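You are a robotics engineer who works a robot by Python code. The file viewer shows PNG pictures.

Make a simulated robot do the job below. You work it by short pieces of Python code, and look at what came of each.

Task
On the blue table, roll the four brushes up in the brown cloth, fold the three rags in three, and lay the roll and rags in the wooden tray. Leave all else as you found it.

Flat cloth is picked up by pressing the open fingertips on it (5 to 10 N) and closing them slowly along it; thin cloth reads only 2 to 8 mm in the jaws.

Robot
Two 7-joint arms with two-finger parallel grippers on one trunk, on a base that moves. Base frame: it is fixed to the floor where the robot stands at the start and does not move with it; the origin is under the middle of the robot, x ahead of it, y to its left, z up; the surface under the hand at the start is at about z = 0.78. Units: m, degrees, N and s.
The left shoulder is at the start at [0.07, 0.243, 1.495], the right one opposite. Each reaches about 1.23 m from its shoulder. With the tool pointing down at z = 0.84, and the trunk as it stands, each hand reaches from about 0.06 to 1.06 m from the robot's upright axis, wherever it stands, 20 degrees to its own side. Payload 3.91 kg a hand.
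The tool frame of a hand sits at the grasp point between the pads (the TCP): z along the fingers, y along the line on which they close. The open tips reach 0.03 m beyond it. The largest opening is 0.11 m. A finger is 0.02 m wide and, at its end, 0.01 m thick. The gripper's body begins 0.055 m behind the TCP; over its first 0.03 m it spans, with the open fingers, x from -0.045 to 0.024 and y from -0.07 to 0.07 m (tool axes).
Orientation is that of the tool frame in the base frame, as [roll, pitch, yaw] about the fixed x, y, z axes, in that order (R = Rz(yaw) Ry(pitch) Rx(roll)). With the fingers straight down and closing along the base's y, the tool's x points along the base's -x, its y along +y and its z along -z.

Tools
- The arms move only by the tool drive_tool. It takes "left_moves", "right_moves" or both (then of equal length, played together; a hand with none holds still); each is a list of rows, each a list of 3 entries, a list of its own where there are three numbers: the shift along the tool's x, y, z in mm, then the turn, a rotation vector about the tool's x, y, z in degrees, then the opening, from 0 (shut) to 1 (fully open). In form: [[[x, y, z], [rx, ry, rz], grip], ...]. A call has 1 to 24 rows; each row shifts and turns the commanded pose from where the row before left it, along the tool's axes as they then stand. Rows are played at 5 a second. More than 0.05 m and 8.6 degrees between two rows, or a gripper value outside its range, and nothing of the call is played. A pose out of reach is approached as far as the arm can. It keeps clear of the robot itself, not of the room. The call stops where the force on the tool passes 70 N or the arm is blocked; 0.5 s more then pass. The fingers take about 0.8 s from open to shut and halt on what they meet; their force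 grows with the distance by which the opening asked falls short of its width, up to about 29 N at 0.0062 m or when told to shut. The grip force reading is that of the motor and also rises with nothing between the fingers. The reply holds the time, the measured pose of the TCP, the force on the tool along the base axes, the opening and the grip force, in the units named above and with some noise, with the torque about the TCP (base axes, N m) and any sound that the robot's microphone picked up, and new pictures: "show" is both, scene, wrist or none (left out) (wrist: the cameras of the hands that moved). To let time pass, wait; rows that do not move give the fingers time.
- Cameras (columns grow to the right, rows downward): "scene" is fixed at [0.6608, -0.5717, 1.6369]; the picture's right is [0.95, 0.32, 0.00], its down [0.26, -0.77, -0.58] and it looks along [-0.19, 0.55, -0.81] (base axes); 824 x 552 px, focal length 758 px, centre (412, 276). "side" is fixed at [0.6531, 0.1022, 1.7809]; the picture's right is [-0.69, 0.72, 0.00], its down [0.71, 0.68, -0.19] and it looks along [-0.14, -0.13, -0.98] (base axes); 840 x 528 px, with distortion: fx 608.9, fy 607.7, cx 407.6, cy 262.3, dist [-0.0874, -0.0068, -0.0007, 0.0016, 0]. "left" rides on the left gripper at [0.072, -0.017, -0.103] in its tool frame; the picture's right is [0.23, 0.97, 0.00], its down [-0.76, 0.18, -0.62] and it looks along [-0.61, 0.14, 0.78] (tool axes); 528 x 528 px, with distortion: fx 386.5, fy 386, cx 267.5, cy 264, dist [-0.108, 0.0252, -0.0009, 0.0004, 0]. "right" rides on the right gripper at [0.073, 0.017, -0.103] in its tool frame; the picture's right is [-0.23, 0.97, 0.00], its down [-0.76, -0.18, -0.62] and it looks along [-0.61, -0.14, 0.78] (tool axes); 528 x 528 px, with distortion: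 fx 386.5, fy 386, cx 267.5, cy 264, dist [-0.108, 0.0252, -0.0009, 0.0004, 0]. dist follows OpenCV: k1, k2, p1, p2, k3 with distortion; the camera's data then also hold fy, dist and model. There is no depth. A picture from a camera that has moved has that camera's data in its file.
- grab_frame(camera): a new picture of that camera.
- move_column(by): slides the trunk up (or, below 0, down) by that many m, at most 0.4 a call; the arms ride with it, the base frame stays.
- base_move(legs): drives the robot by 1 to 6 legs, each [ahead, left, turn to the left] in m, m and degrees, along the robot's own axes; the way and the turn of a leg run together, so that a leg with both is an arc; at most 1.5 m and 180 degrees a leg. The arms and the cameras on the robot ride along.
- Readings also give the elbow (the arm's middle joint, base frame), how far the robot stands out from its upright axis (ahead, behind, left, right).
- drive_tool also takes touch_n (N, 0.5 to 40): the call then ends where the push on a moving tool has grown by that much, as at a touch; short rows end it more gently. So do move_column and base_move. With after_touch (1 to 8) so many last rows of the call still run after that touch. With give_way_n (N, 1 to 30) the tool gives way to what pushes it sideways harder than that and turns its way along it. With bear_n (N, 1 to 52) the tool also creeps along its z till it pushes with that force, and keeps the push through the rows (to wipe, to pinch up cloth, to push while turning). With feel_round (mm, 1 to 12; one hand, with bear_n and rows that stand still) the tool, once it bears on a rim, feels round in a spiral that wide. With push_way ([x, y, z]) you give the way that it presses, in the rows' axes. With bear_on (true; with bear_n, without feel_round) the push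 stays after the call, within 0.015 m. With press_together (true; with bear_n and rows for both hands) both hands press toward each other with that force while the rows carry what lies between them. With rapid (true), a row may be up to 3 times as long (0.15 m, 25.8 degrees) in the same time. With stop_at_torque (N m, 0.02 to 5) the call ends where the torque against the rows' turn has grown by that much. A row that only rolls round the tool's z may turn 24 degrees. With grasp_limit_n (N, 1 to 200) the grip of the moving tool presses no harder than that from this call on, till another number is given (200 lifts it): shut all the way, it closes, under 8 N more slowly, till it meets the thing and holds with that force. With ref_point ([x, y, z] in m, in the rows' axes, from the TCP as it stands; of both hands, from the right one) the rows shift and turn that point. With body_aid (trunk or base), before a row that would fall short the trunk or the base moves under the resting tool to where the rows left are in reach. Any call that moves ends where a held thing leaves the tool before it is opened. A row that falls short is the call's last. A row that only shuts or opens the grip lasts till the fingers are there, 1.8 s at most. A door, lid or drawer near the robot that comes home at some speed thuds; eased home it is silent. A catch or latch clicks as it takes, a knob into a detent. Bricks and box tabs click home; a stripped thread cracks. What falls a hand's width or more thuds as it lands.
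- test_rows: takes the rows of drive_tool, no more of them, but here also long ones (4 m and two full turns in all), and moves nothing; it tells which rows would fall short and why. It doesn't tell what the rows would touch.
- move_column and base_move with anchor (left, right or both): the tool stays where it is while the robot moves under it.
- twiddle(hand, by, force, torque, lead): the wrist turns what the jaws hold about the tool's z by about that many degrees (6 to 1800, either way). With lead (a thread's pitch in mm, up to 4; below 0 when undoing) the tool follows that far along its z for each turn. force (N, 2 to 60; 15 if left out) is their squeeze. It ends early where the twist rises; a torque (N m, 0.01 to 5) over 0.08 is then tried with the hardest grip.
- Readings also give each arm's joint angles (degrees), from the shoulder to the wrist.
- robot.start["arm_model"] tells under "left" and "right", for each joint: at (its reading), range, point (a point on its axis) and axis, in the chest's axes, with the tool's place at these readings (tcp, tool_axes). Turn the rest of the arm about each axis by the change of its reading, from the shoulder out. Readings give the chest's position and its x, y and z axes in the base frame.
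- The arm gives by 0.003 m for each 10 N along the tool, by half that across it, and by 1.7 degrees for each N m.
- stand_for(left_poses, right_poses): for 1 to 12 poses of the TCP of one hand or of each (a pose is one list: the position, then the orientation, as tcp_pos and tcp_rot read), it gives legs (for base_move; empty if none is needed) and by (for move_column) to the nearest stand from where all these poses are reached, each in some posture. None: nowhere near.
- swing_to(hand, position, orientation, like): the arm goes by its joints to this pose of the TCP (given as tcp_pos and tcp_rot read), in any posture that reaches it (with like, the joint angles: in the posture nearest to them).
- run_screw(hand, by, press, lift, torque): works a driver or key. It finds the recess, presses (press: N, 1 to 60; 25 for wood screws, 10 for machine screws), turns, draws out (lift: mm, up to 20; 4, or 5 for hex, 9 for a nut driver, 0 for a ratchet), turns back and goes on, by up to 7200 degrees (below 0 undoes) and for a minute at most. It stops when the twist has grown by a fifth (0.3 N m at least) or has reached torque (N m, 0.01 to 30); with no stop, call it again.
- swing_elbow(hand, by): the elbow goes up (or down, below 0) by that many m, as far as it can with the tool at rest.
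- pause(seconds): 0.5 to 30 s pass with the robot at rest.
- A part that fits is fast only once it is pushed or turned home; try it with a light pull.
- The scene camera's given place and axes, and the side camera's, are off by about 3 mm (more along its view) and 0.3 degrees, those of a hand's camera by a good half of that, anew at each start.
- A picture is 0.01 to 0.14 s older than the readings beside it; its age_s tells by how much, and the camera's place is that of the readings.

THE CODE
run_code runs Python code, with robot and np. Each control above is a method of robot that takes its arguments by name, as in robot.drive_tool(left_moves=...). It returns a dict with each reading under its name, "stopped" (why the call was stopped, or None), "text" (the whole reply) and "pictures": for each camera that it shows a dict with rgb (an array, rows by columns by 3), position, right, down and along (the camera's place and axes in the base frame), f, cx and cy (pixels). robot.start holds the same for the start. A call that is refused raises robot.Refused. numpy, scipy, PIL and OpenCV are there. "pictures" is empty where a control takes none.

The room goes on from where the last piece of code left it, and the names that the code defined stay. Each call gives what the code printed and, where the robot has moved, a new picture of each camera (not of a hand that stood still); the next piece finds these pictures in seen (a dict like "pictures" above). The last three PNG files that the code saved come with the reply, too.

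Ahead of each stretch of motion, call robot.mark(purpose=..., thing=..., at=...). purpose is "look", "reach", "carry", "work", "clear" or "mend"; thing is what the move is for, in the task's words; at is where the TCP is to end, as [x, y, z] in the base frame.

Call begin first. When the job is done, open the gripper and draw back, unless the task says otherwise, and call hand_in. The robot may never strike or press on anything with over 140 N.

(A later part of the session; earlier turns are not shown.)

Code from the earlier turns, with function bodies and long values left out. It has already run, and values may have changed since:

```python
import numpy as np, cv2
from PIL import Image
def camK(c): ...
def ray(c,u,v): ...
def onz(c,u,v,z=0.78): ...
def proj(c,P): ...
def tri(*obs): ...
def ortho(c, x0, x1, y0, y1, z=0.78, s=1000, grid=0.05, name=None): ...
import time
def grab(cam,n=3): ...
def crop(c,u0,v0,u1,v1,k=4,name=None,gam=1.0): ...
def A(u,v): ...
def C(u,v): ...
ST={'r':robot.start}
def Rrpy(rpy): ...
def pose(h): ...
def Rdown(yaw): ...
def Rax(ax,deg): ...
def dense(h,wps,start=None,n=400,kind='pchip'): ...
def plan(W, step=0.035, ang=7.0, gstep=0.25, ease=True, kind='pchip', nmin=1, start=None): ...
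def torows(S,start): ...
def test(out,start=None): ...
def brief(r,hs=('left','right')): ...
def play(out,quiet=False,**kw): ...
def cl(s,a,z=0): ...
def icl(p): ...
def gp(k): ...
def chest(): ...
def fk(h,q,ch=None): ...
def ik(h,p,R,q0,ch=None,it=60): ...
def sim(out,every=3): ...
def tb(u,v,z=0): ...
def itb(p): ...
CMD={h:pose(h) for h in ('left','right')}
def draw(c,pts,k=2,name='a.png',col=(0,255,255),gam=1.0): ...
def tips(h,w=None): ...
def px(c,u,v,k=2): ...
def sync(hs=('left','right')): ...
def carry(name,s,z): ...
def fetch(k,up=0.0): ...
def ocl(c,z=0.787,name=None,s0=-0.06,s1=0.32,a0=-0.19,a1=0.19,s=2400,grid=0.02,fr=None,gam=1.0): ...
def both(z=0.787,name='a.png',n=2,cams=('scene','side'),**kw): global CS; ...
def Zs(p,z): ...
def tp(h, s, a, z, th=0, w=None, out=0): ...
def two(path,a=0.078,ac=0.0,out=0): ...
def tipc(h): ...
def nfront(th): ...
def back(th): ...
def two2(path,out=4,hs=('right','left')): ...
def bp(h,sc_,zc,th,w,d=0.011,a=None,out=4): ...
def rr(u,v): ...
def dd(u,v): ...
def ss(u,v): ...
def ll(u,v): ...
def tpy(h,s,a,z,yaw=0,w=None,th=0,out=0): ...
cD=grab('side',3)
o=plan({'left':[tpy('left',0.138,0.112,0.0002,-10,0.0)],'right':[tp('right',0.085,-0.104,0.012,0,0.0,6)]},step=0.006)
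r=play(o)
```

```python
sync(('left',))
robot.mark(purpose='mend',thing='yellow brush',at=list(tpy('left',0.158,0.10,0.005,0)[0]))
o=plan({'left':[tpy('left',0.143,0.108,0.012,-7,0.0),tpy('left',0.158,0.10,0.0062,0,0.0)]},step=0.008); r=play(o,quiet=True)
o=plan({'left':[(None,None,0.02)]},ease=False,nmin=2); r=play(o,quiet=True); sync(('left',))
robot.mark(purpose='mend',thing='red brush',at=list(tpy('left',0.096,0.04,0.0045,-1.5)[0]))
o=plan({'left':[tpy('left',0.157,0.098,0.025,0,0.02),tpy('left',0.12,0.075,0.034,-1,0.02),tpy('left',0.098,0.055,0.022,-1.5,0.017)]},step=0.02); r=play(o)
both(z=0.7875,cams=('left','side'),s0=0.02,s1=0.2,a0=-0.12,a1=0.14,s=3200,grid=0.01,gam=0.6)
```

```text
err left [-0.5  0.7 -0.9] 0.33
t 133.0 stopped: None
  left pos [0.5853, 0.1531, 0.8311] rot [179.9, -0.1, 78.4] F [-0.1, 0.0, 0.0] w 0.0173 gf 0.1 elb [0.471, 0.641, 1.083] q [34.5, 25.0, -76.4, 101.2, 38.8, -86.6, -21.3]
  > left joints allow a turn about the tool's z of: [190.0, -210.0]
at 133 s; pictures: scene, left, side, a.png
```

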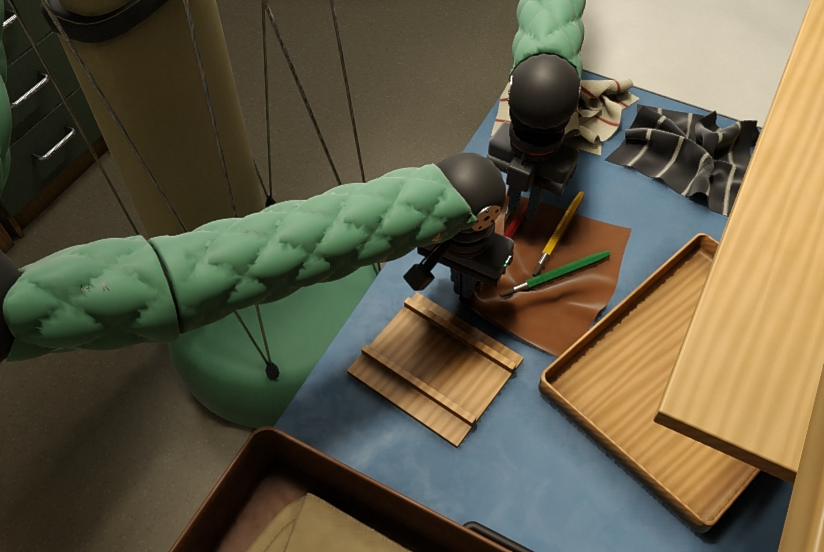

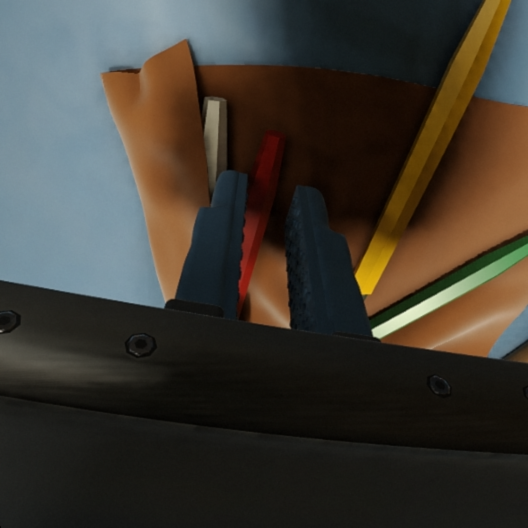

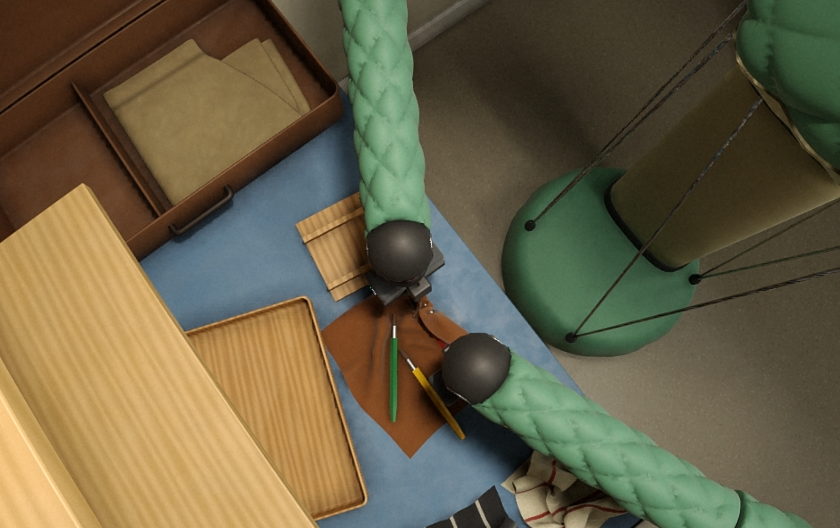

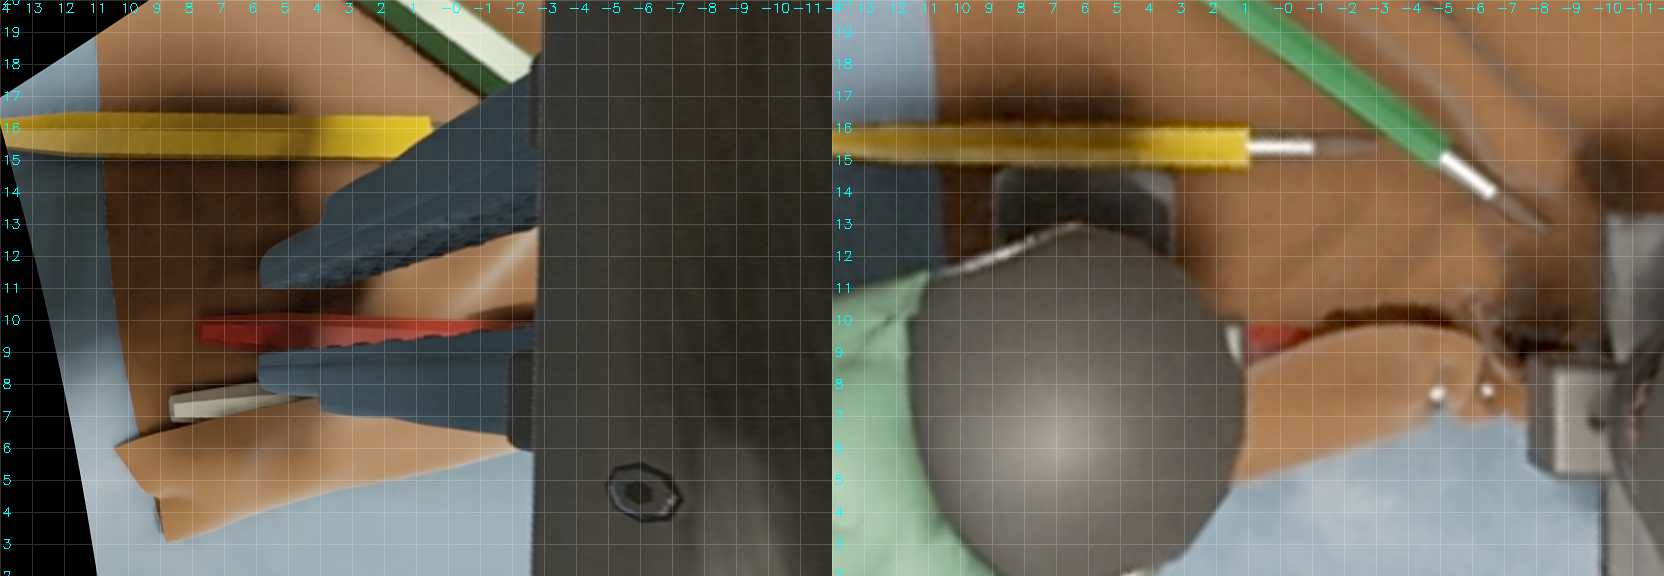

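```python
sync(('left',))
o=plan({'left':[tpy('left',0.0995,0.072,0.016,-1.5,0.017)]},step=0.012,ease=False); r=play(o,quiet=True); sync(('left',))
o=plan({'left':[tpy('left',0.0995,0.072,0.0045,-1.5,0.017)]},step=0.004,ease=False); r=play(o,touch_n=2.5,quiet=True)
print(tipc('left'))
if tipc('left')[2]<0.008:
    sync(('left',))
    o=plan({'left':[tpy('left',0.1085,0.07,0.0045,-4,0.018),tpy('left',0.1045,0.042,0.0045,-4.5,0.018)]},step=0.008,kind='lin'); r=play(o,quiet=True)
    o=plan({'left':[tpy('left',0.103,0.042,0.0045,-4.5,0.0)]},ease=False,nmin=3); o['left']+=[o['left'][-1]]*2; r=play(o,grasp_limit_n=14)
    if 0.009<r['left_grip_width']<0.014:
        sync(('left',))
        robot.mark(purpose='mend',thing='red brush',at=list(tpy('left',0.108,0.108,0.0065,-4.5)[0]))
        o=plan({'left':[tpy('left',0.103+0.066*0.08,0.108,0.0065,-4.5,0.0)]},step=0.005,ease=False); r=play(o,touch_n=7); print(tipc('left'))
cD=grab('side',3); crop(cD,360,270,530,440,6,'a.png',gam=0.6)
```

```text
[0.0993 0.0722 0.0046]
  err left [1.  0.3 0.4] 0.32
t 138.0 stopped: None
  left pos [0.5894, 0.139, 0.8149] rot [-179.9, 0.0, 75.4] F [0.3, 0.1, 0.9] w 0.012 gf 12.4 elb [0.473, 0.625, 1.079] q [34.8, 23.3, -77.3, 98.2, 38.8, -85.1, -24.6]
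  > left joints allow a turn about the tool's z of: [180.0, -210.0]
  err left [-11.  -41.9  -0.4] 0.25
t 140.2 stopped: stopped in row 7 (left hand): the force on the tool changed by as much as was asked; the commanded pose now lies on the row's line, as far along as the tool got
  left pos [0.5945, 0.1608, 0.8161] rot [-179.9, 0.2, 75.0] F [-1.5, -2.7, 1.0] w 0.0121 gf 13.4 elb [0.471, 0.645, 1.085] q [34.7, 25.5, -76.9, 99.4, 39.4, -84.4, -25.9]
  > left joints allow a turn about the tool's z of: [180.0, -220.0]
  > stopped in row 7 (left hand): the force on the tool changed by as much as was asked; the commanded pose now lies on the row's line, as far along as the tool got
[0.105  0.0647 0.0061]
at 141 s; pictures: scene, left, side, a.png
```

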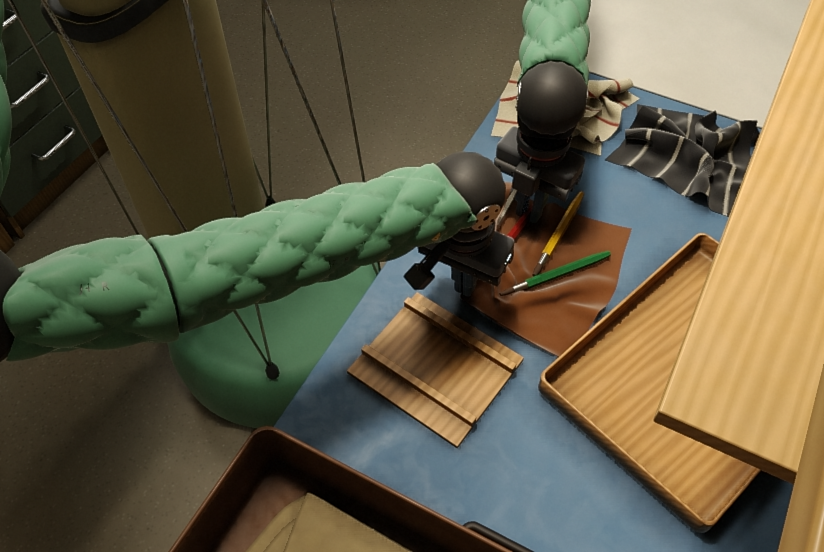

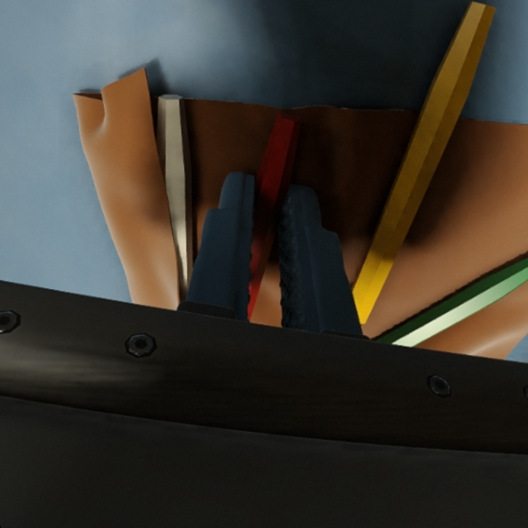

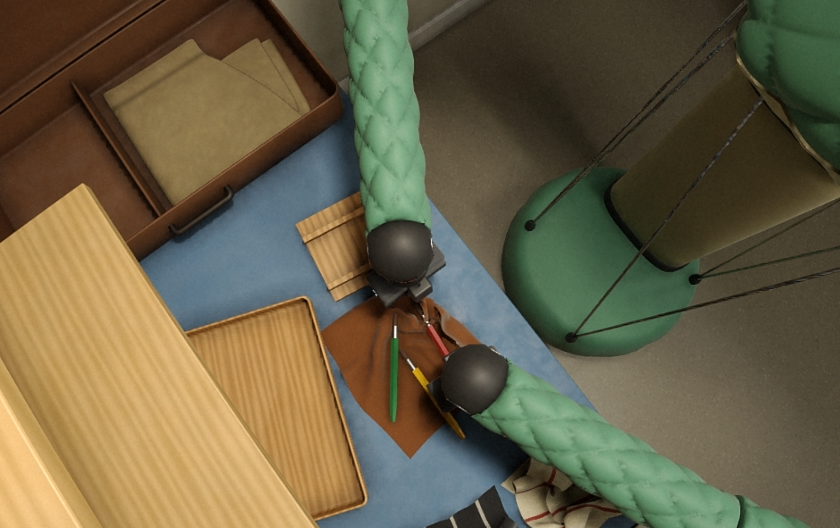

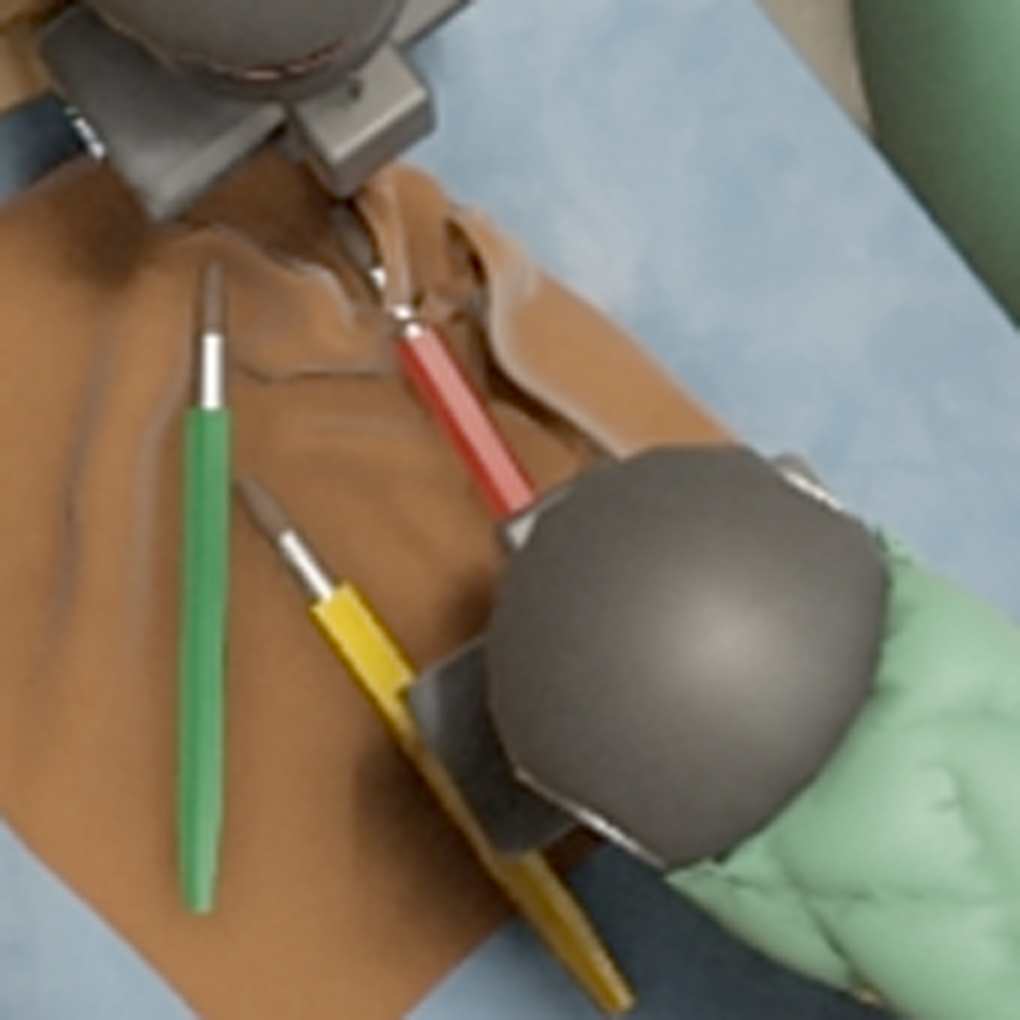

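```python
cD=grab('side',8); cR=grab('right',3); cS=grab('scene',4); brief(robot.pause(seconds=0.5))
Image.fromarray(np.hstack([crop(cD,400,290,460,350,14,gam=0.6),crop(cS,470,245,530,305,14,gam=0.5)])).save('a.png')
crop(cR,60,140,400,350,4,'b.png',gam=0.6)
```

```text
t 143.3 stopped: None
  left pos [0.5943, 0.1614, 0.8161] rot [-179.9, 0.2, 75.0] F [-1.6, -3.1, 1.3] w 0.0121 gf 13.2 elb [0.471, 0.646, 1.085] q [34.6, 25.5, -76.9, 99.4, 39.4, -84.4, -25.9]
  right pos [0.5438, -0.0023, 0.8223] rot [-179.8, 6.6, -100.3] F [1.4, 3.4, -0.4] w 0.0018 gf 14.8 elb [0.203, -0.377, 1.14] q [25.3, 46.2, -66.6, 109.5, 44.4, -72.9, -30.3]
at 144 s; pictures: scene, side, a.png, b.png
```

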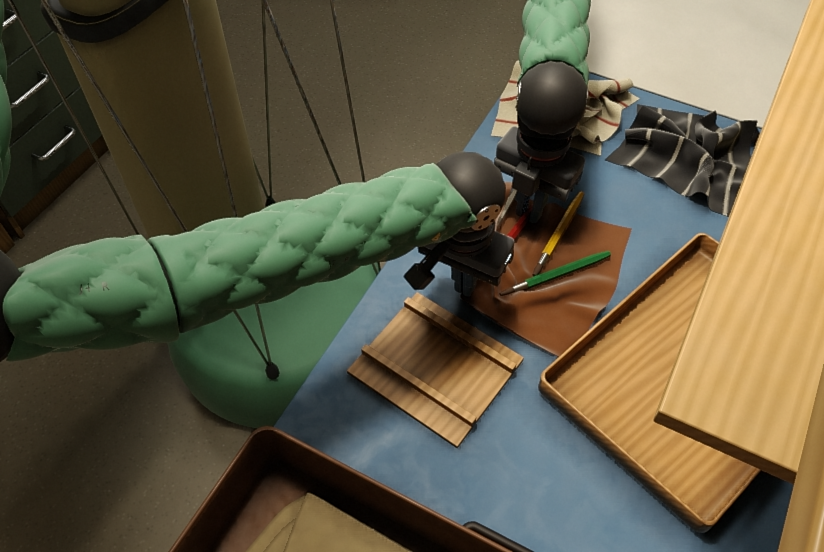

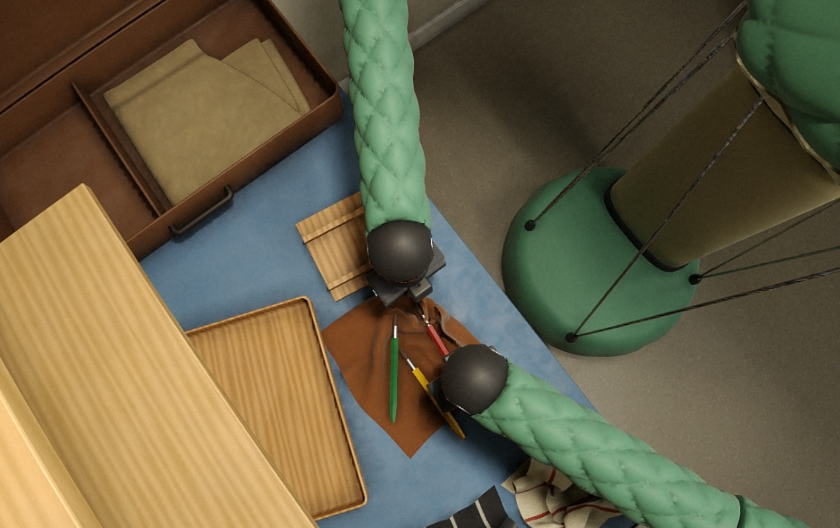

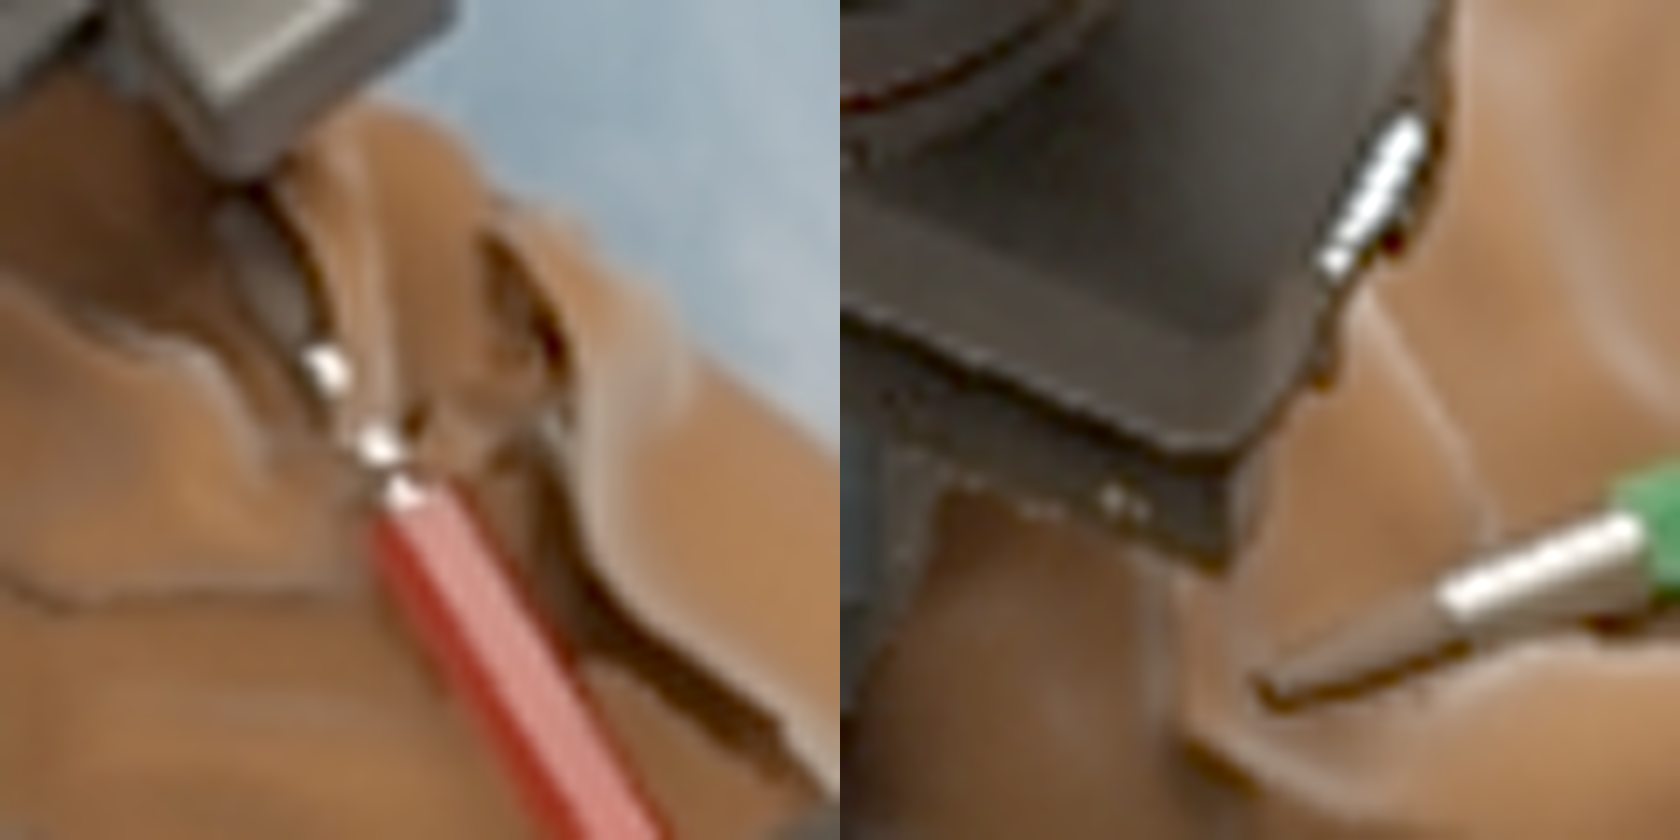

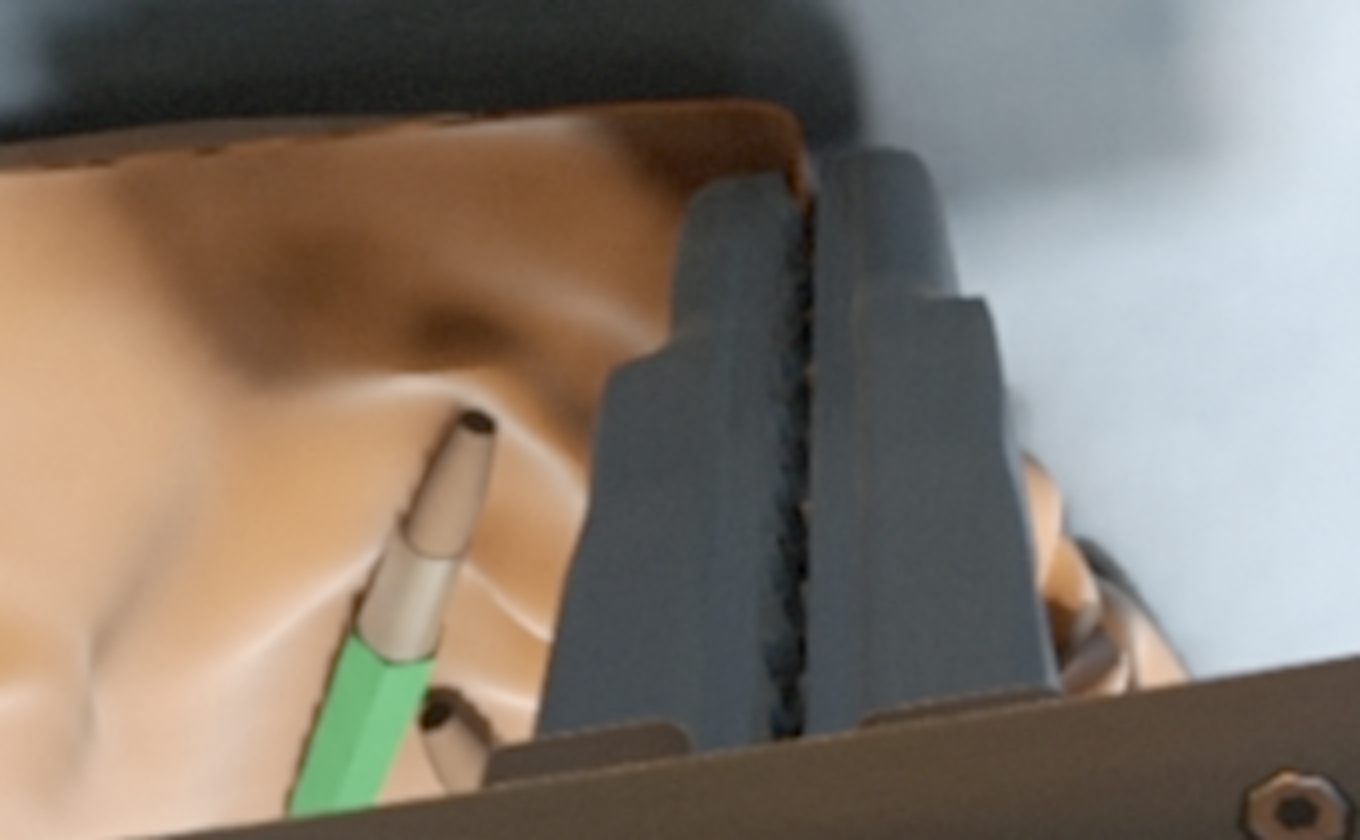

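```python
sync()
robot.mark(purpose='mend',thing='red brush',at=list(tpy('left',0.108,0.108,0.008,-4.5)[0]))
r=play(plan({'left':[(None,None,0.0)],'right':[(None,None,0.0)]},ease=False,nmin=2),quiet=True,grasp_limit_n=25)
sync(('left',))
o=plan({'left':[tpy('left',0.1055,0.069,0.009,-4.5,0.0,th=14),tpy('left',0.106,0.075,0.010,-4.5,0.0,th=-8),tpy('left',0.1065,0.084,0.010,-4.5,0.0,th=0)]},step=0.002,ang=5,ease=False,kind='lin'); r=play(o,touch_n=10); print(tipc('left')); brief(r,('right',))
cD=grab('side',4); crop(cD,380,280,500,400,8,'a.png',gam=0.6)
```

```text
err left [ -3. -14.  -1.] 1.57
t 147.5 stopped: stopped in row 10 (left hand): the force on the tool changed by as much as was asked; the commanded pose now lies on the row's line, as far along as the tool got
  left pos [0.5964, 0.1654, 0.819] rot [-178.9, 1.0, 74.6] F [-1.4, -3.5, 0.2] w 0.0117 gf 28.7 elb [0.471, 0.65, 1.087] q [34.7, 26.0, -76.3, 99.6, 40.9, -84.3, -27.0]
  > left joints allow a turn about the tool's z of: [180.0, -220.0]
  > stopped in row 10 (left hand): the force on the tool changed by as much as was asked; the commanded pose now lies on the row's line, as far along as the tool got
[0.1054 0.0692 0.009 ]
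t 147.5 stopped: stopped in row 10 (left hand): the force on the tool changed by as much as was asked; the commanded pose now lies on the row's line, as far along as the tool got
  right pos [0.5451, 0.0006, 0.8223] rot [-179.5, 7.2, -100.2] F [1.7, 3.3, -0.1] w 0.0017 gf 28.8 elb [0.203, -0.376, 1.139] q [25.2, 46.0, -66.5, 109.6, 44.4, -72.4, -30.4]
  > left joints allow a turn about the tool's z of: [180.0, -220.0]
  > stopped in row 10 (left hand): the force on the tool changed by as much as was asked; the commanded pose now lies on the row's line, as far along as the tool got
at 149 s; pictures: scene, right, left, side, a.png
```

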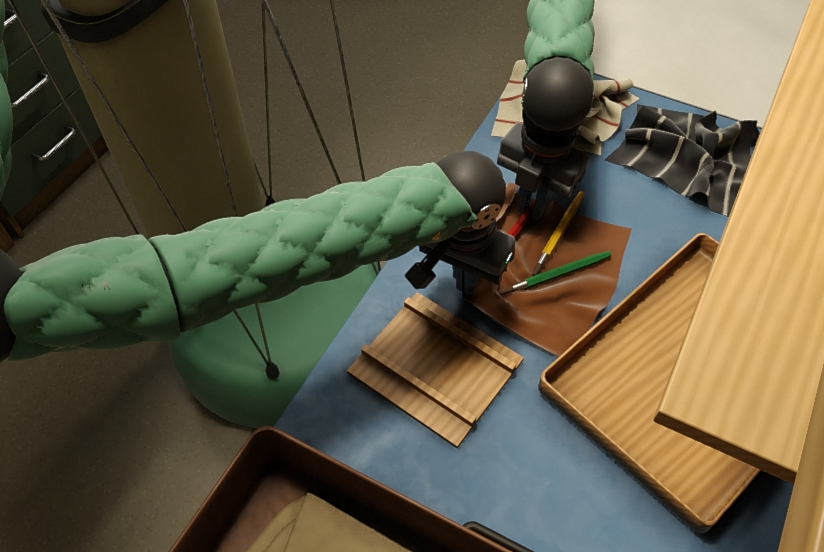

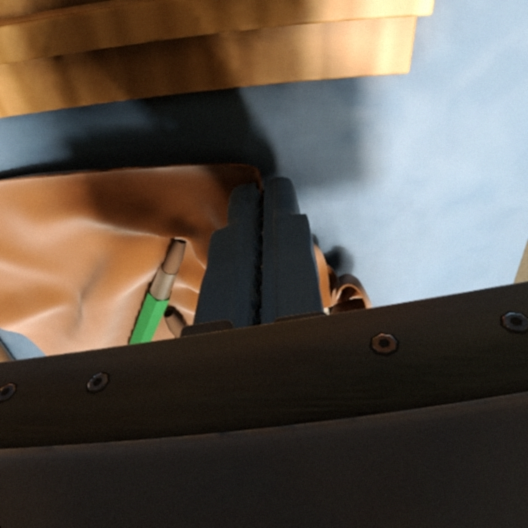

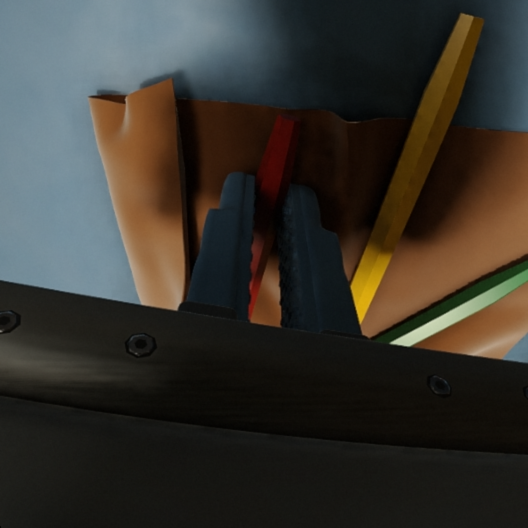

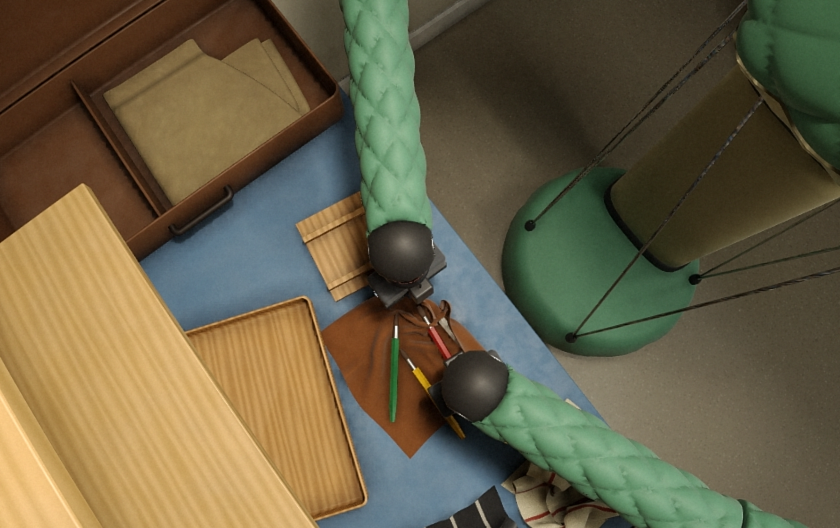

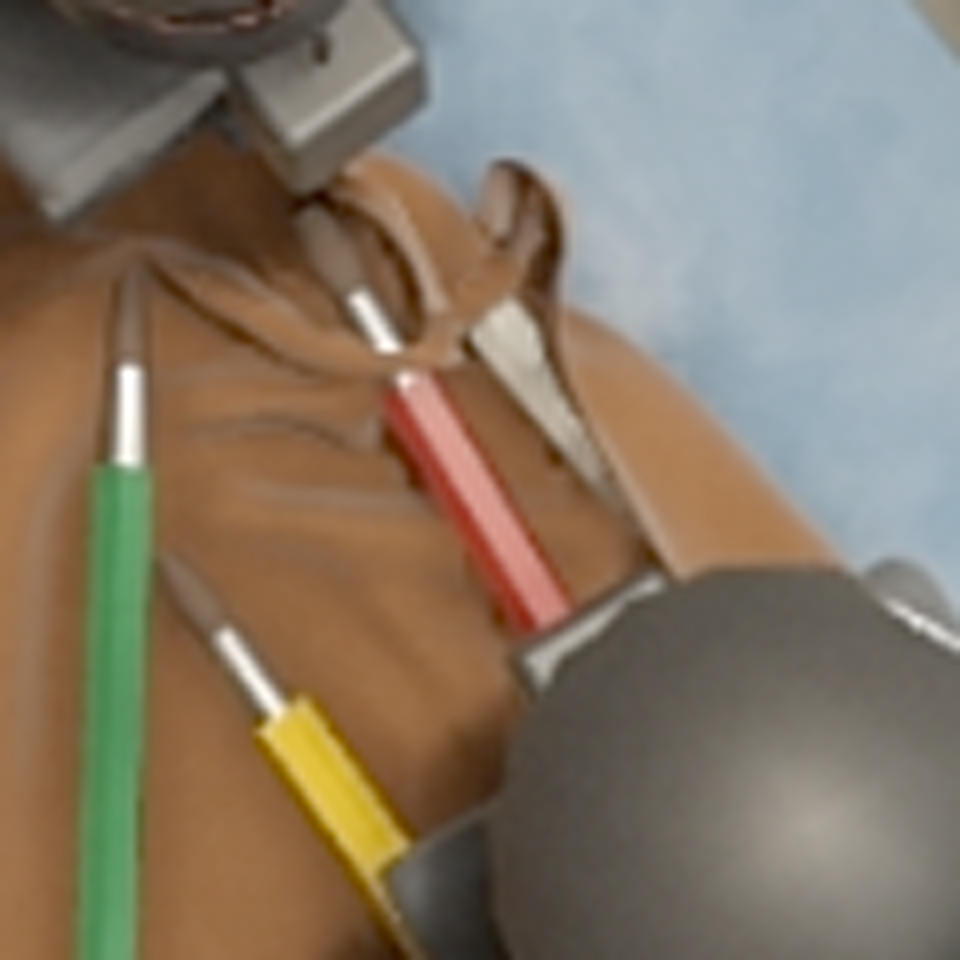

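```python
t=time.time(); r=robot.pause(seconds=1.0); ST['r']=r; print(time.time()-t); brief(r)
cD=grab('side',6)
ocl(cD,0.795,s0=0.02,s1=0.2,a0=-0.14,a1=0.08,s=5000,grid=0.01,gam=0.6,name='a.png')
```

```text
89.50833058357239
t 153.7 stopped: None
  left pos [0.5962, 0.1656, 0.8192] rot [-178.9, 1.0, 74.6] F [-1.3, -3.4, -0.1] w 0.0117 gf 29.4 elb [0.471, 0.65, 1.087] q [34.7, 26.0, -76.3, 99.6, 40.9, -84.3, -27.0]
  right pos [0.5449, 0.0007, 0.8225] rot [-179.5, 7.1, -100.2] F [1.7, 3.4, -0.1] w 0.0017 gf 28.2 elb [0.203, -0.376, 1.139] q [25.2, 46.0, -66.5, 109.6, 44.3, -72.4, -30.4]
at 156 s; pictures: scene, side, a.png
```

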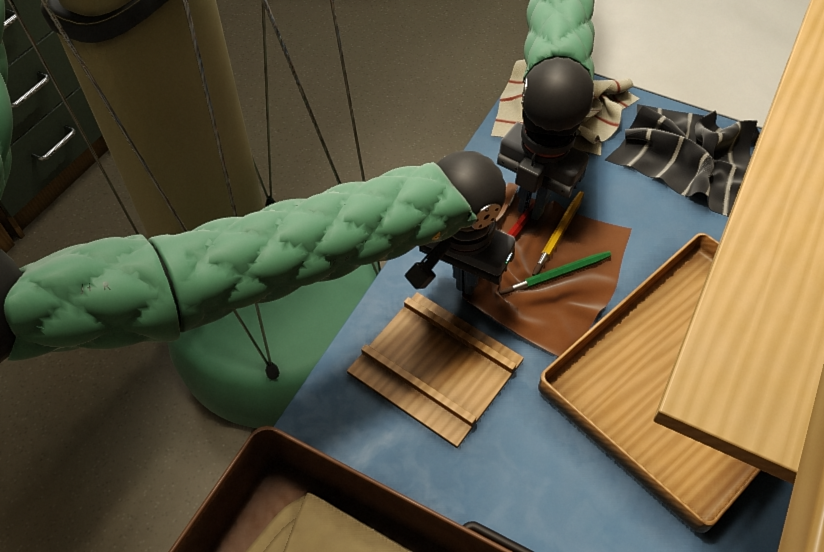

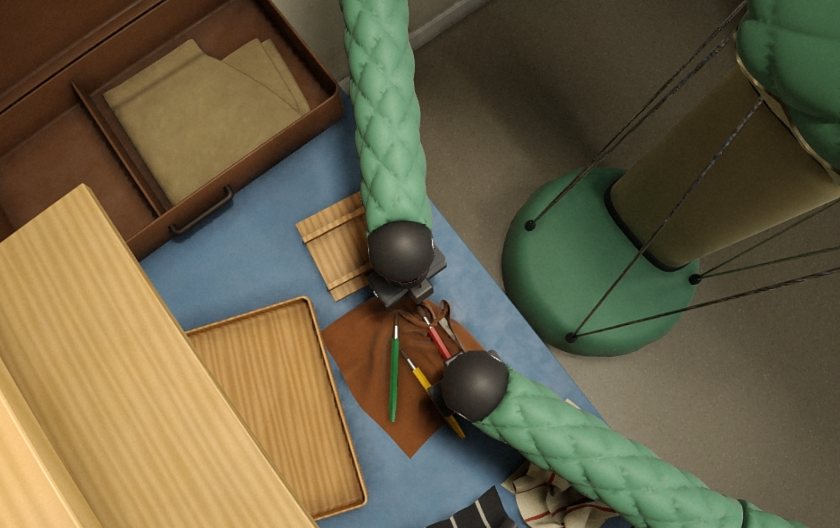

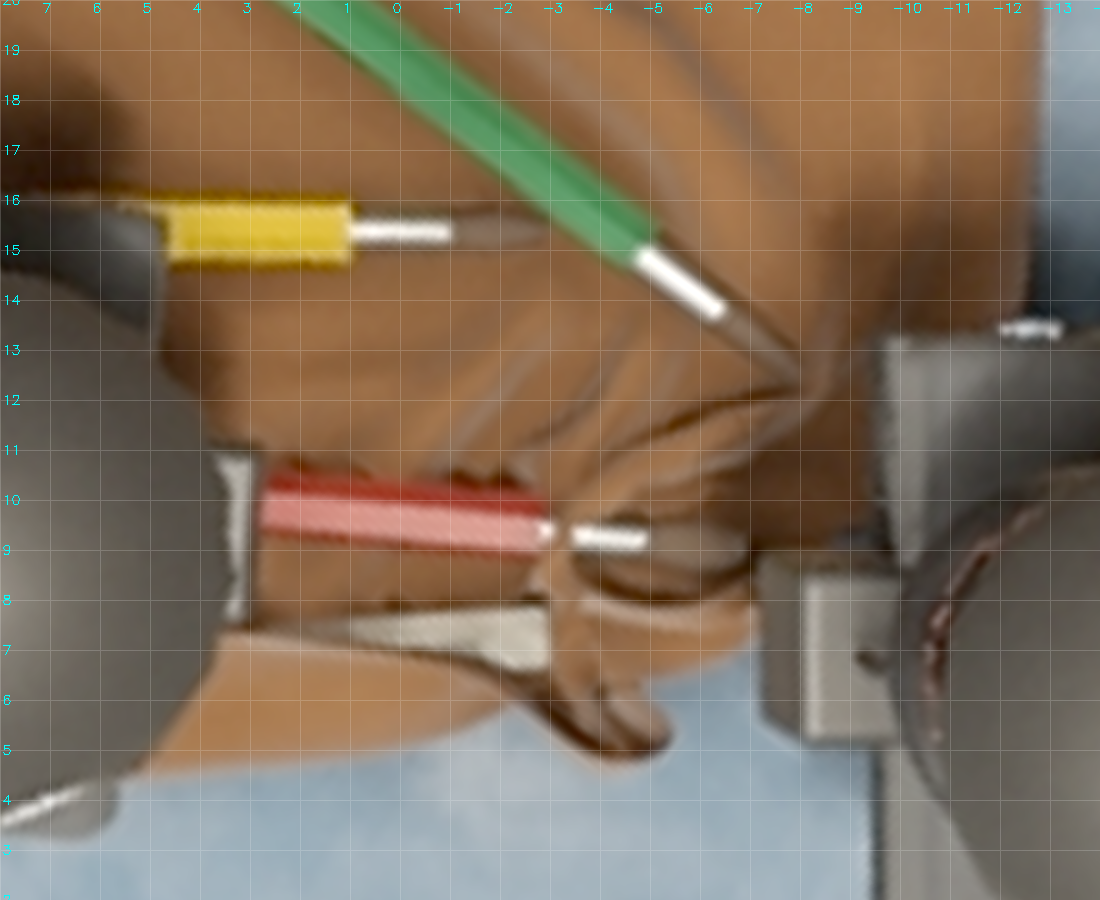

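```python
t=time.time()
sync()
robot.mark(purpose='mend',thing='brown cloth',at=list(tpy('left',0.104,0.088,0.001,-3)[0]))
o=plan({'left':[tpy('left',0.1052,0.065,0.007,-4.5,0.0),tpy('left',0.1052,0.065,0.006,-4.5,0.018),tpy('left',0.1052,0.065,0.006,-4.5,0.018),tpy('left',0.1052,0.065,-0.0005,-4.5,0.018)]},step=0.004,gstep=0.09,ease=False,kind='lin'); r=play(o)
o=plan({'left':[tpy('left',0.1065,0.089,-0.0005,-4.5,0.018)]},step=0.005,ease=False); r=play(o); brief(r,('right',)); print(tipc('left'))
print(time.time()-t)
```

```text
err left [0.5 0.7 1.4] 0.44
t 157.4 stopped: None
  left pos [0.5952, 0.1616, 0.8109] rot [-179.9, -0.3, 75.4] F [-0.5, 0.1, 1.4] w 0.0185 gf 0.1 elb [0.47, 0.643, 1.083] q [34.4, 25.2, -76.9, 98.7, 38.9, -84.5, -25.7]
  > left joints allow a turn about the tool's z of: [180.0, -220.0]
  err left [0.4 0.1 1.4] 0.36
t 158.7 stopped: None
  left pos [0.6007, 0.1844, 0.8109] rot [-180.0, -0.2, 75.4] F [-0.5, -1.6, 3.5] w 0.0185 gf 0.1 elb [0.467, 0.663, 1.089] q [34.2, 27.4, -76.4, 99.8, 39.4, -83.6, -26.6]
  > left joints allow a turn about the tool's z of: [180.0, -220.0]
t 158.7 stopped: None
  right pos [0.5448, -0.0, 0.8225] rot [-179.5, 7.0, -100.2] F [0.2, 0.6, -0.2] w 0.0017 gf 28.7 elb [0.203, -0.376, 1.139] q [25.3, 46.0, -66.5, 109.5, 44.3, -72.5, -30.4]
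  > left joints allow a turn about the tool's z of: [180.0, -220.0]
[0.1069 0.0893 0.0009]
32.014079332351685
at 159 s; pictures: scene, left, side
```

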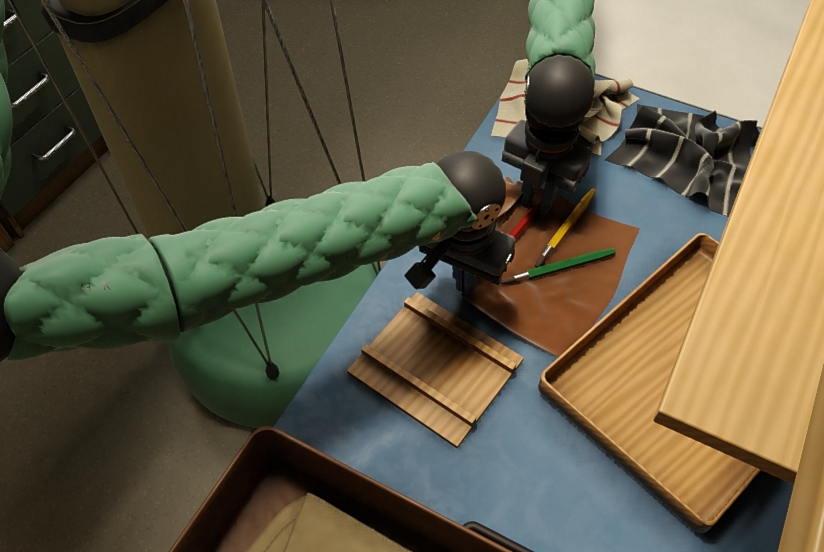

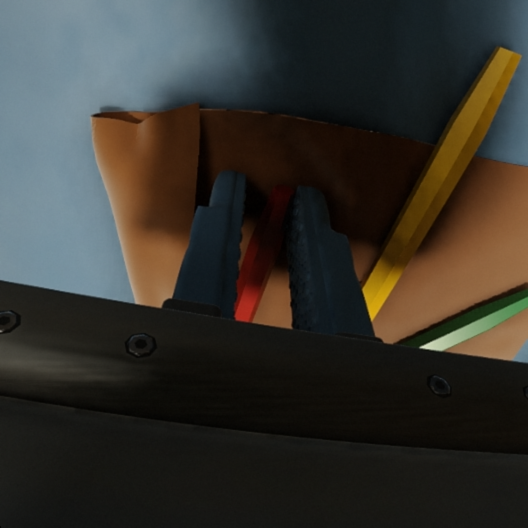

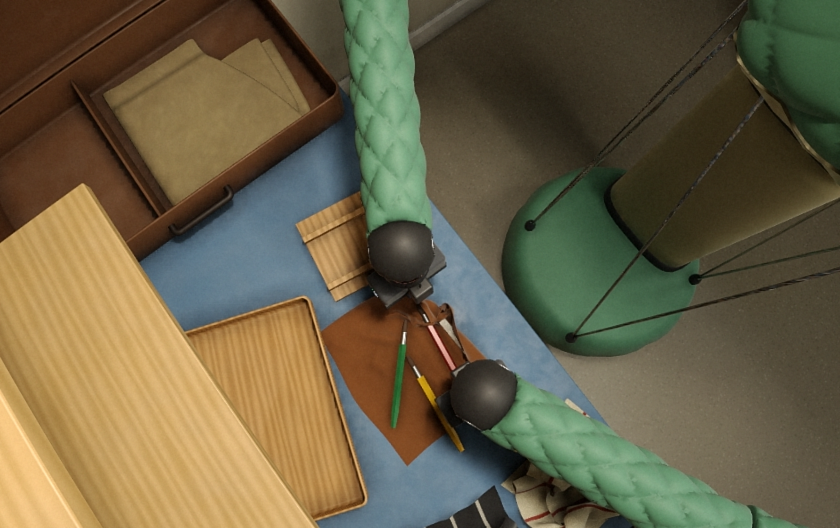

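```python
t=time.time()
o=plan({'left':[(CMD['left'][0]-[0,0,0.006],None,0.018)]},step=0.003,ease=False); r=play(o,quiet=True); brief(r,('left',))
sync(('right',))
robot.mark(purpose='mend',thing='brown cloth',at=list(tp('right',0.089,-0.135,0.016,0)[0]))
o=plan({'right':[tp('right',0.089,-0.135,0.016,0,0.0,6)]},step=0.003,ease=False); r=play(o,touch_n=15); brief(r,('left',)); print(tipc('right'),tipc('left'))
cD=grab('side',1); crop(cD,380,280,500,400,8,'a.png',gam=0.6)
print(time.time()-t)
```

```text
t 159.5 stopped: None
  left pos [0.6008, 0.1842, 0.8108] rot [180.0, -0.1, 75.4] F [-1.8, 0.2, 17.3] w 0.0185 gf 0.0 elb [0.467, 0.663, 1.089] q [34.2, 27.4, -76.4, 99.6, 39.5, -83.5, -26.8]
  > left joints allow a turn about the tool's z of: [180.0, -220.0]
  err right [ 0.4  2.  -0. ] 0.9
t 162.8 stopped: None
  right pos [0.5425, -0.0339, 0.8258] rot [-179.9, 6.8, -100.0] F [2.2, 9.3, -0.9] w 0.0017 gf 28.8 elb [0.192, -0.394, 1.156] q [25.2, 48.9, -65.7, 109.5, 46.6, -71.2, -32.8]
  > right joints allow a turn about the tool's z of: [260.0, -180.0]
t 162.8 stopped: None
  left pos [0.6013, 0.1822, 0.8108] rot [180.0, 0.2, 75.6] F [-1.6, -6.5, 15.3] w 0.0181 gf 0.0 elb [0.4671, 0.662, 1.088] q [34.2, 27.2, -76.3, 99.5, 39.5, -83.4, -26.7]
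  > right joints allow a turn about the tool's z of: [260.0, -180.0]
[ 0.0891 -0.1325  0.016 ] [0.1078 0.087  0.0008]
45.976749420166016
at 163 s; pictures: scene, right, side, a.png
```

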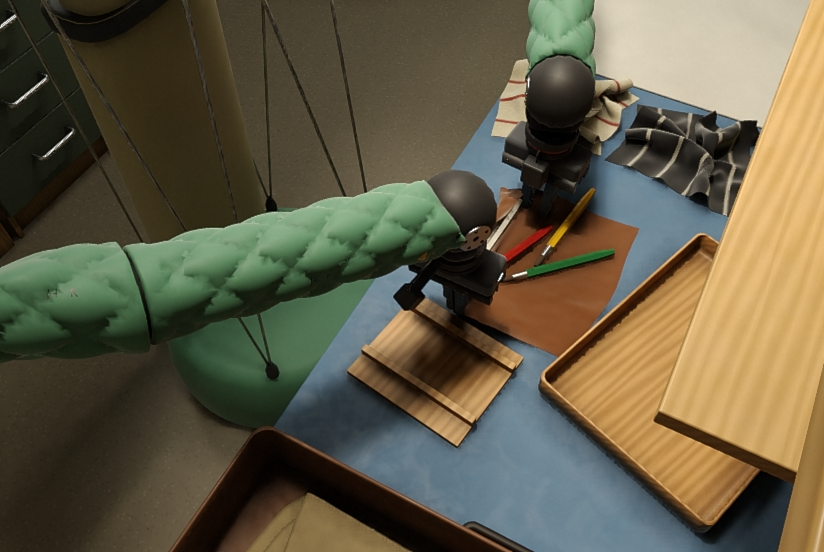

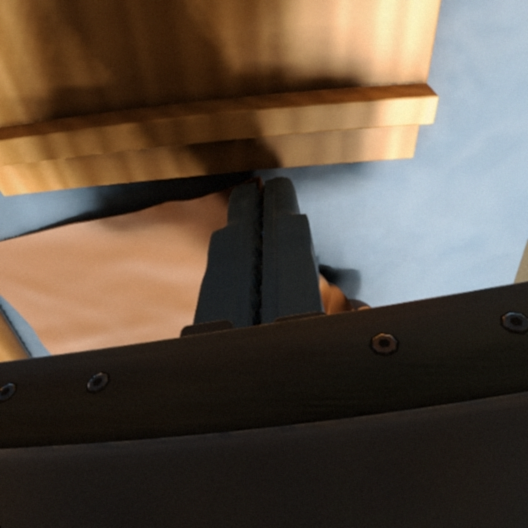

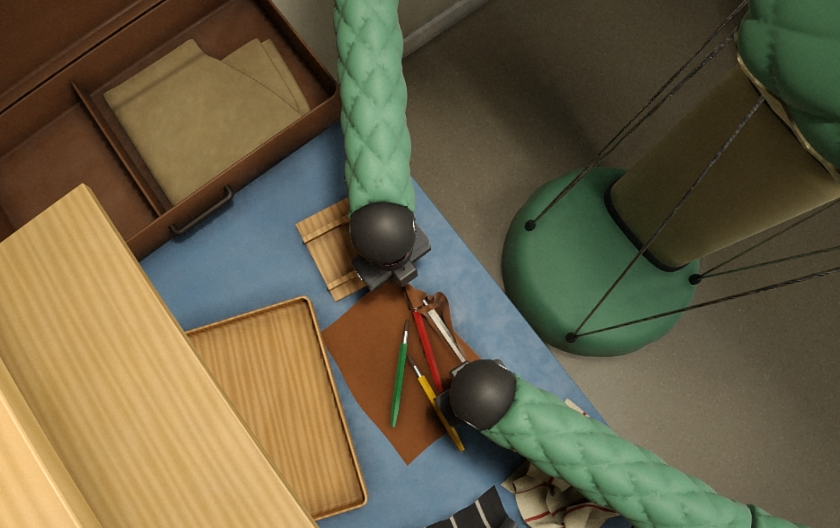

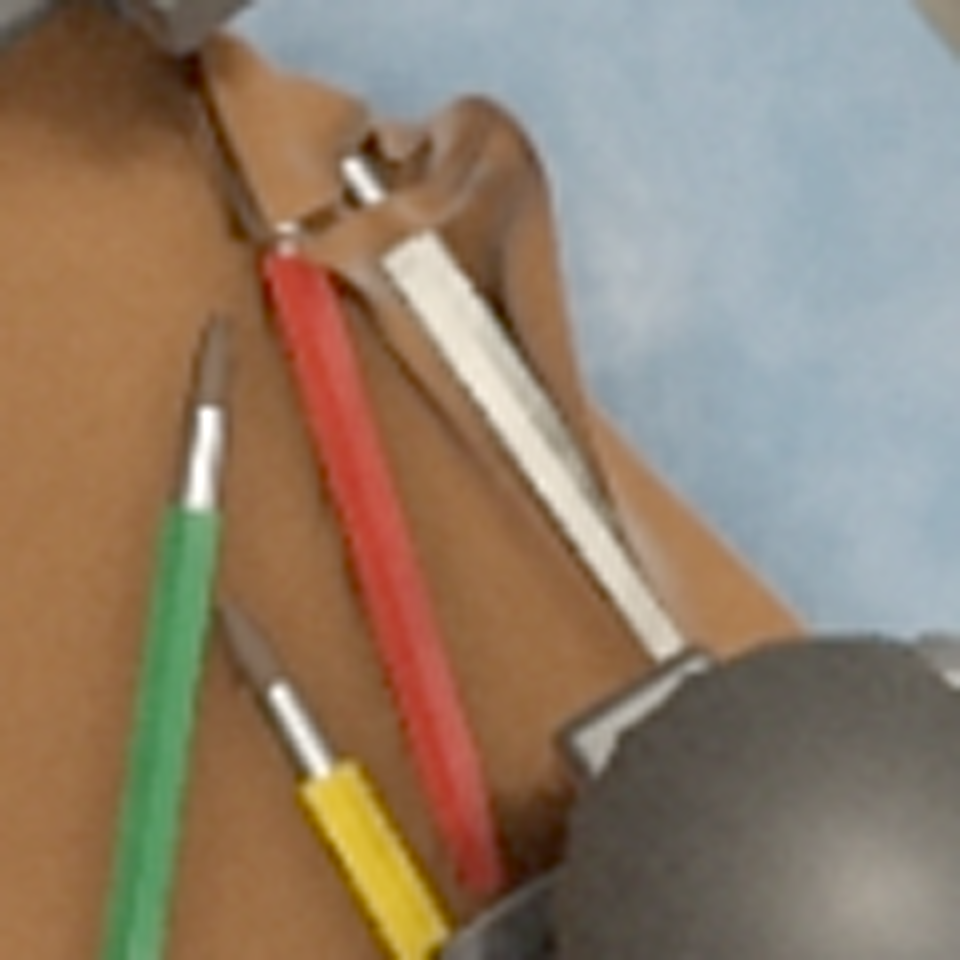

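```python
t=time.time()
sync(('right',))
robot.mark(purpose='mend',thing='brown cloth',at=list(tp('right',0.075,-0.095,0.055,0)[0]))
o=plan({'right':[tp('right',0.089,-0.122,0.010,0,0.0,6),tp('right',0.089,-0.122,0.010,0,0.024,6),tp('right',0.088,-0.121,0.03,0,0.04,6),tp('right',0.08,-0.095,0.055,0,0.06,4)],
 'left':[(CMD['left'][0]+[0,0,0.001],None,0.018),(CMD['left'][0]+[0,0,0.004],None,0.018),(CMD['left'][0]+[0,0,0.0045],None,0.018),(CMD['left'][0]+[0,0,0.0045],None,0.018)]},step=0.012,gstep=0.09,kind='lin'); r=play(o)
cR=grab('right',2); cD=grab('side',1); cS=grab('scene',1)
crop(cR,160,110,420,330,5,'a.png',gam=0.6); crop(cD,380,280,500,400,8,'b.png',gam=0.6)
print(time.time()-t)
```

```text
err right [ 0.4 -2.  -0.8] 1.05
  err left [0.7 0.6 2.8] 0.36
t 165.9 stopped: None
  right pos [0.5411, 0.0041, 0.8641] rot [179.9, 3.0, -100.7] F [0.3, 0.2, -0.3] w 0.0605 gf 0.1 elb [0.214, -0.379, 1.147] q [27.3, 46.2, -66.5, 113.8, 44.1, -80.2, -26.8]
  left pos [0.601, 0.1849, 0.8108] rot [-180.0, -0.2, 75.4] F [0.6, -1.3, 6.4] w 0.0183 gf 0.0 elb [0.467, 0.664, 1.089] q [34.2, 27.5, -76.4, 99.8, 39.4, -83.6, -26.7]
  > left joints allow a turn about the tool's z of: [180.0, -220.0]
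  > right joints allow a turn about the tool's z of: [260.0, -160.0]
24.52911901473999
at 166 s; pictures: scene, right, side, a.png, b.png
```

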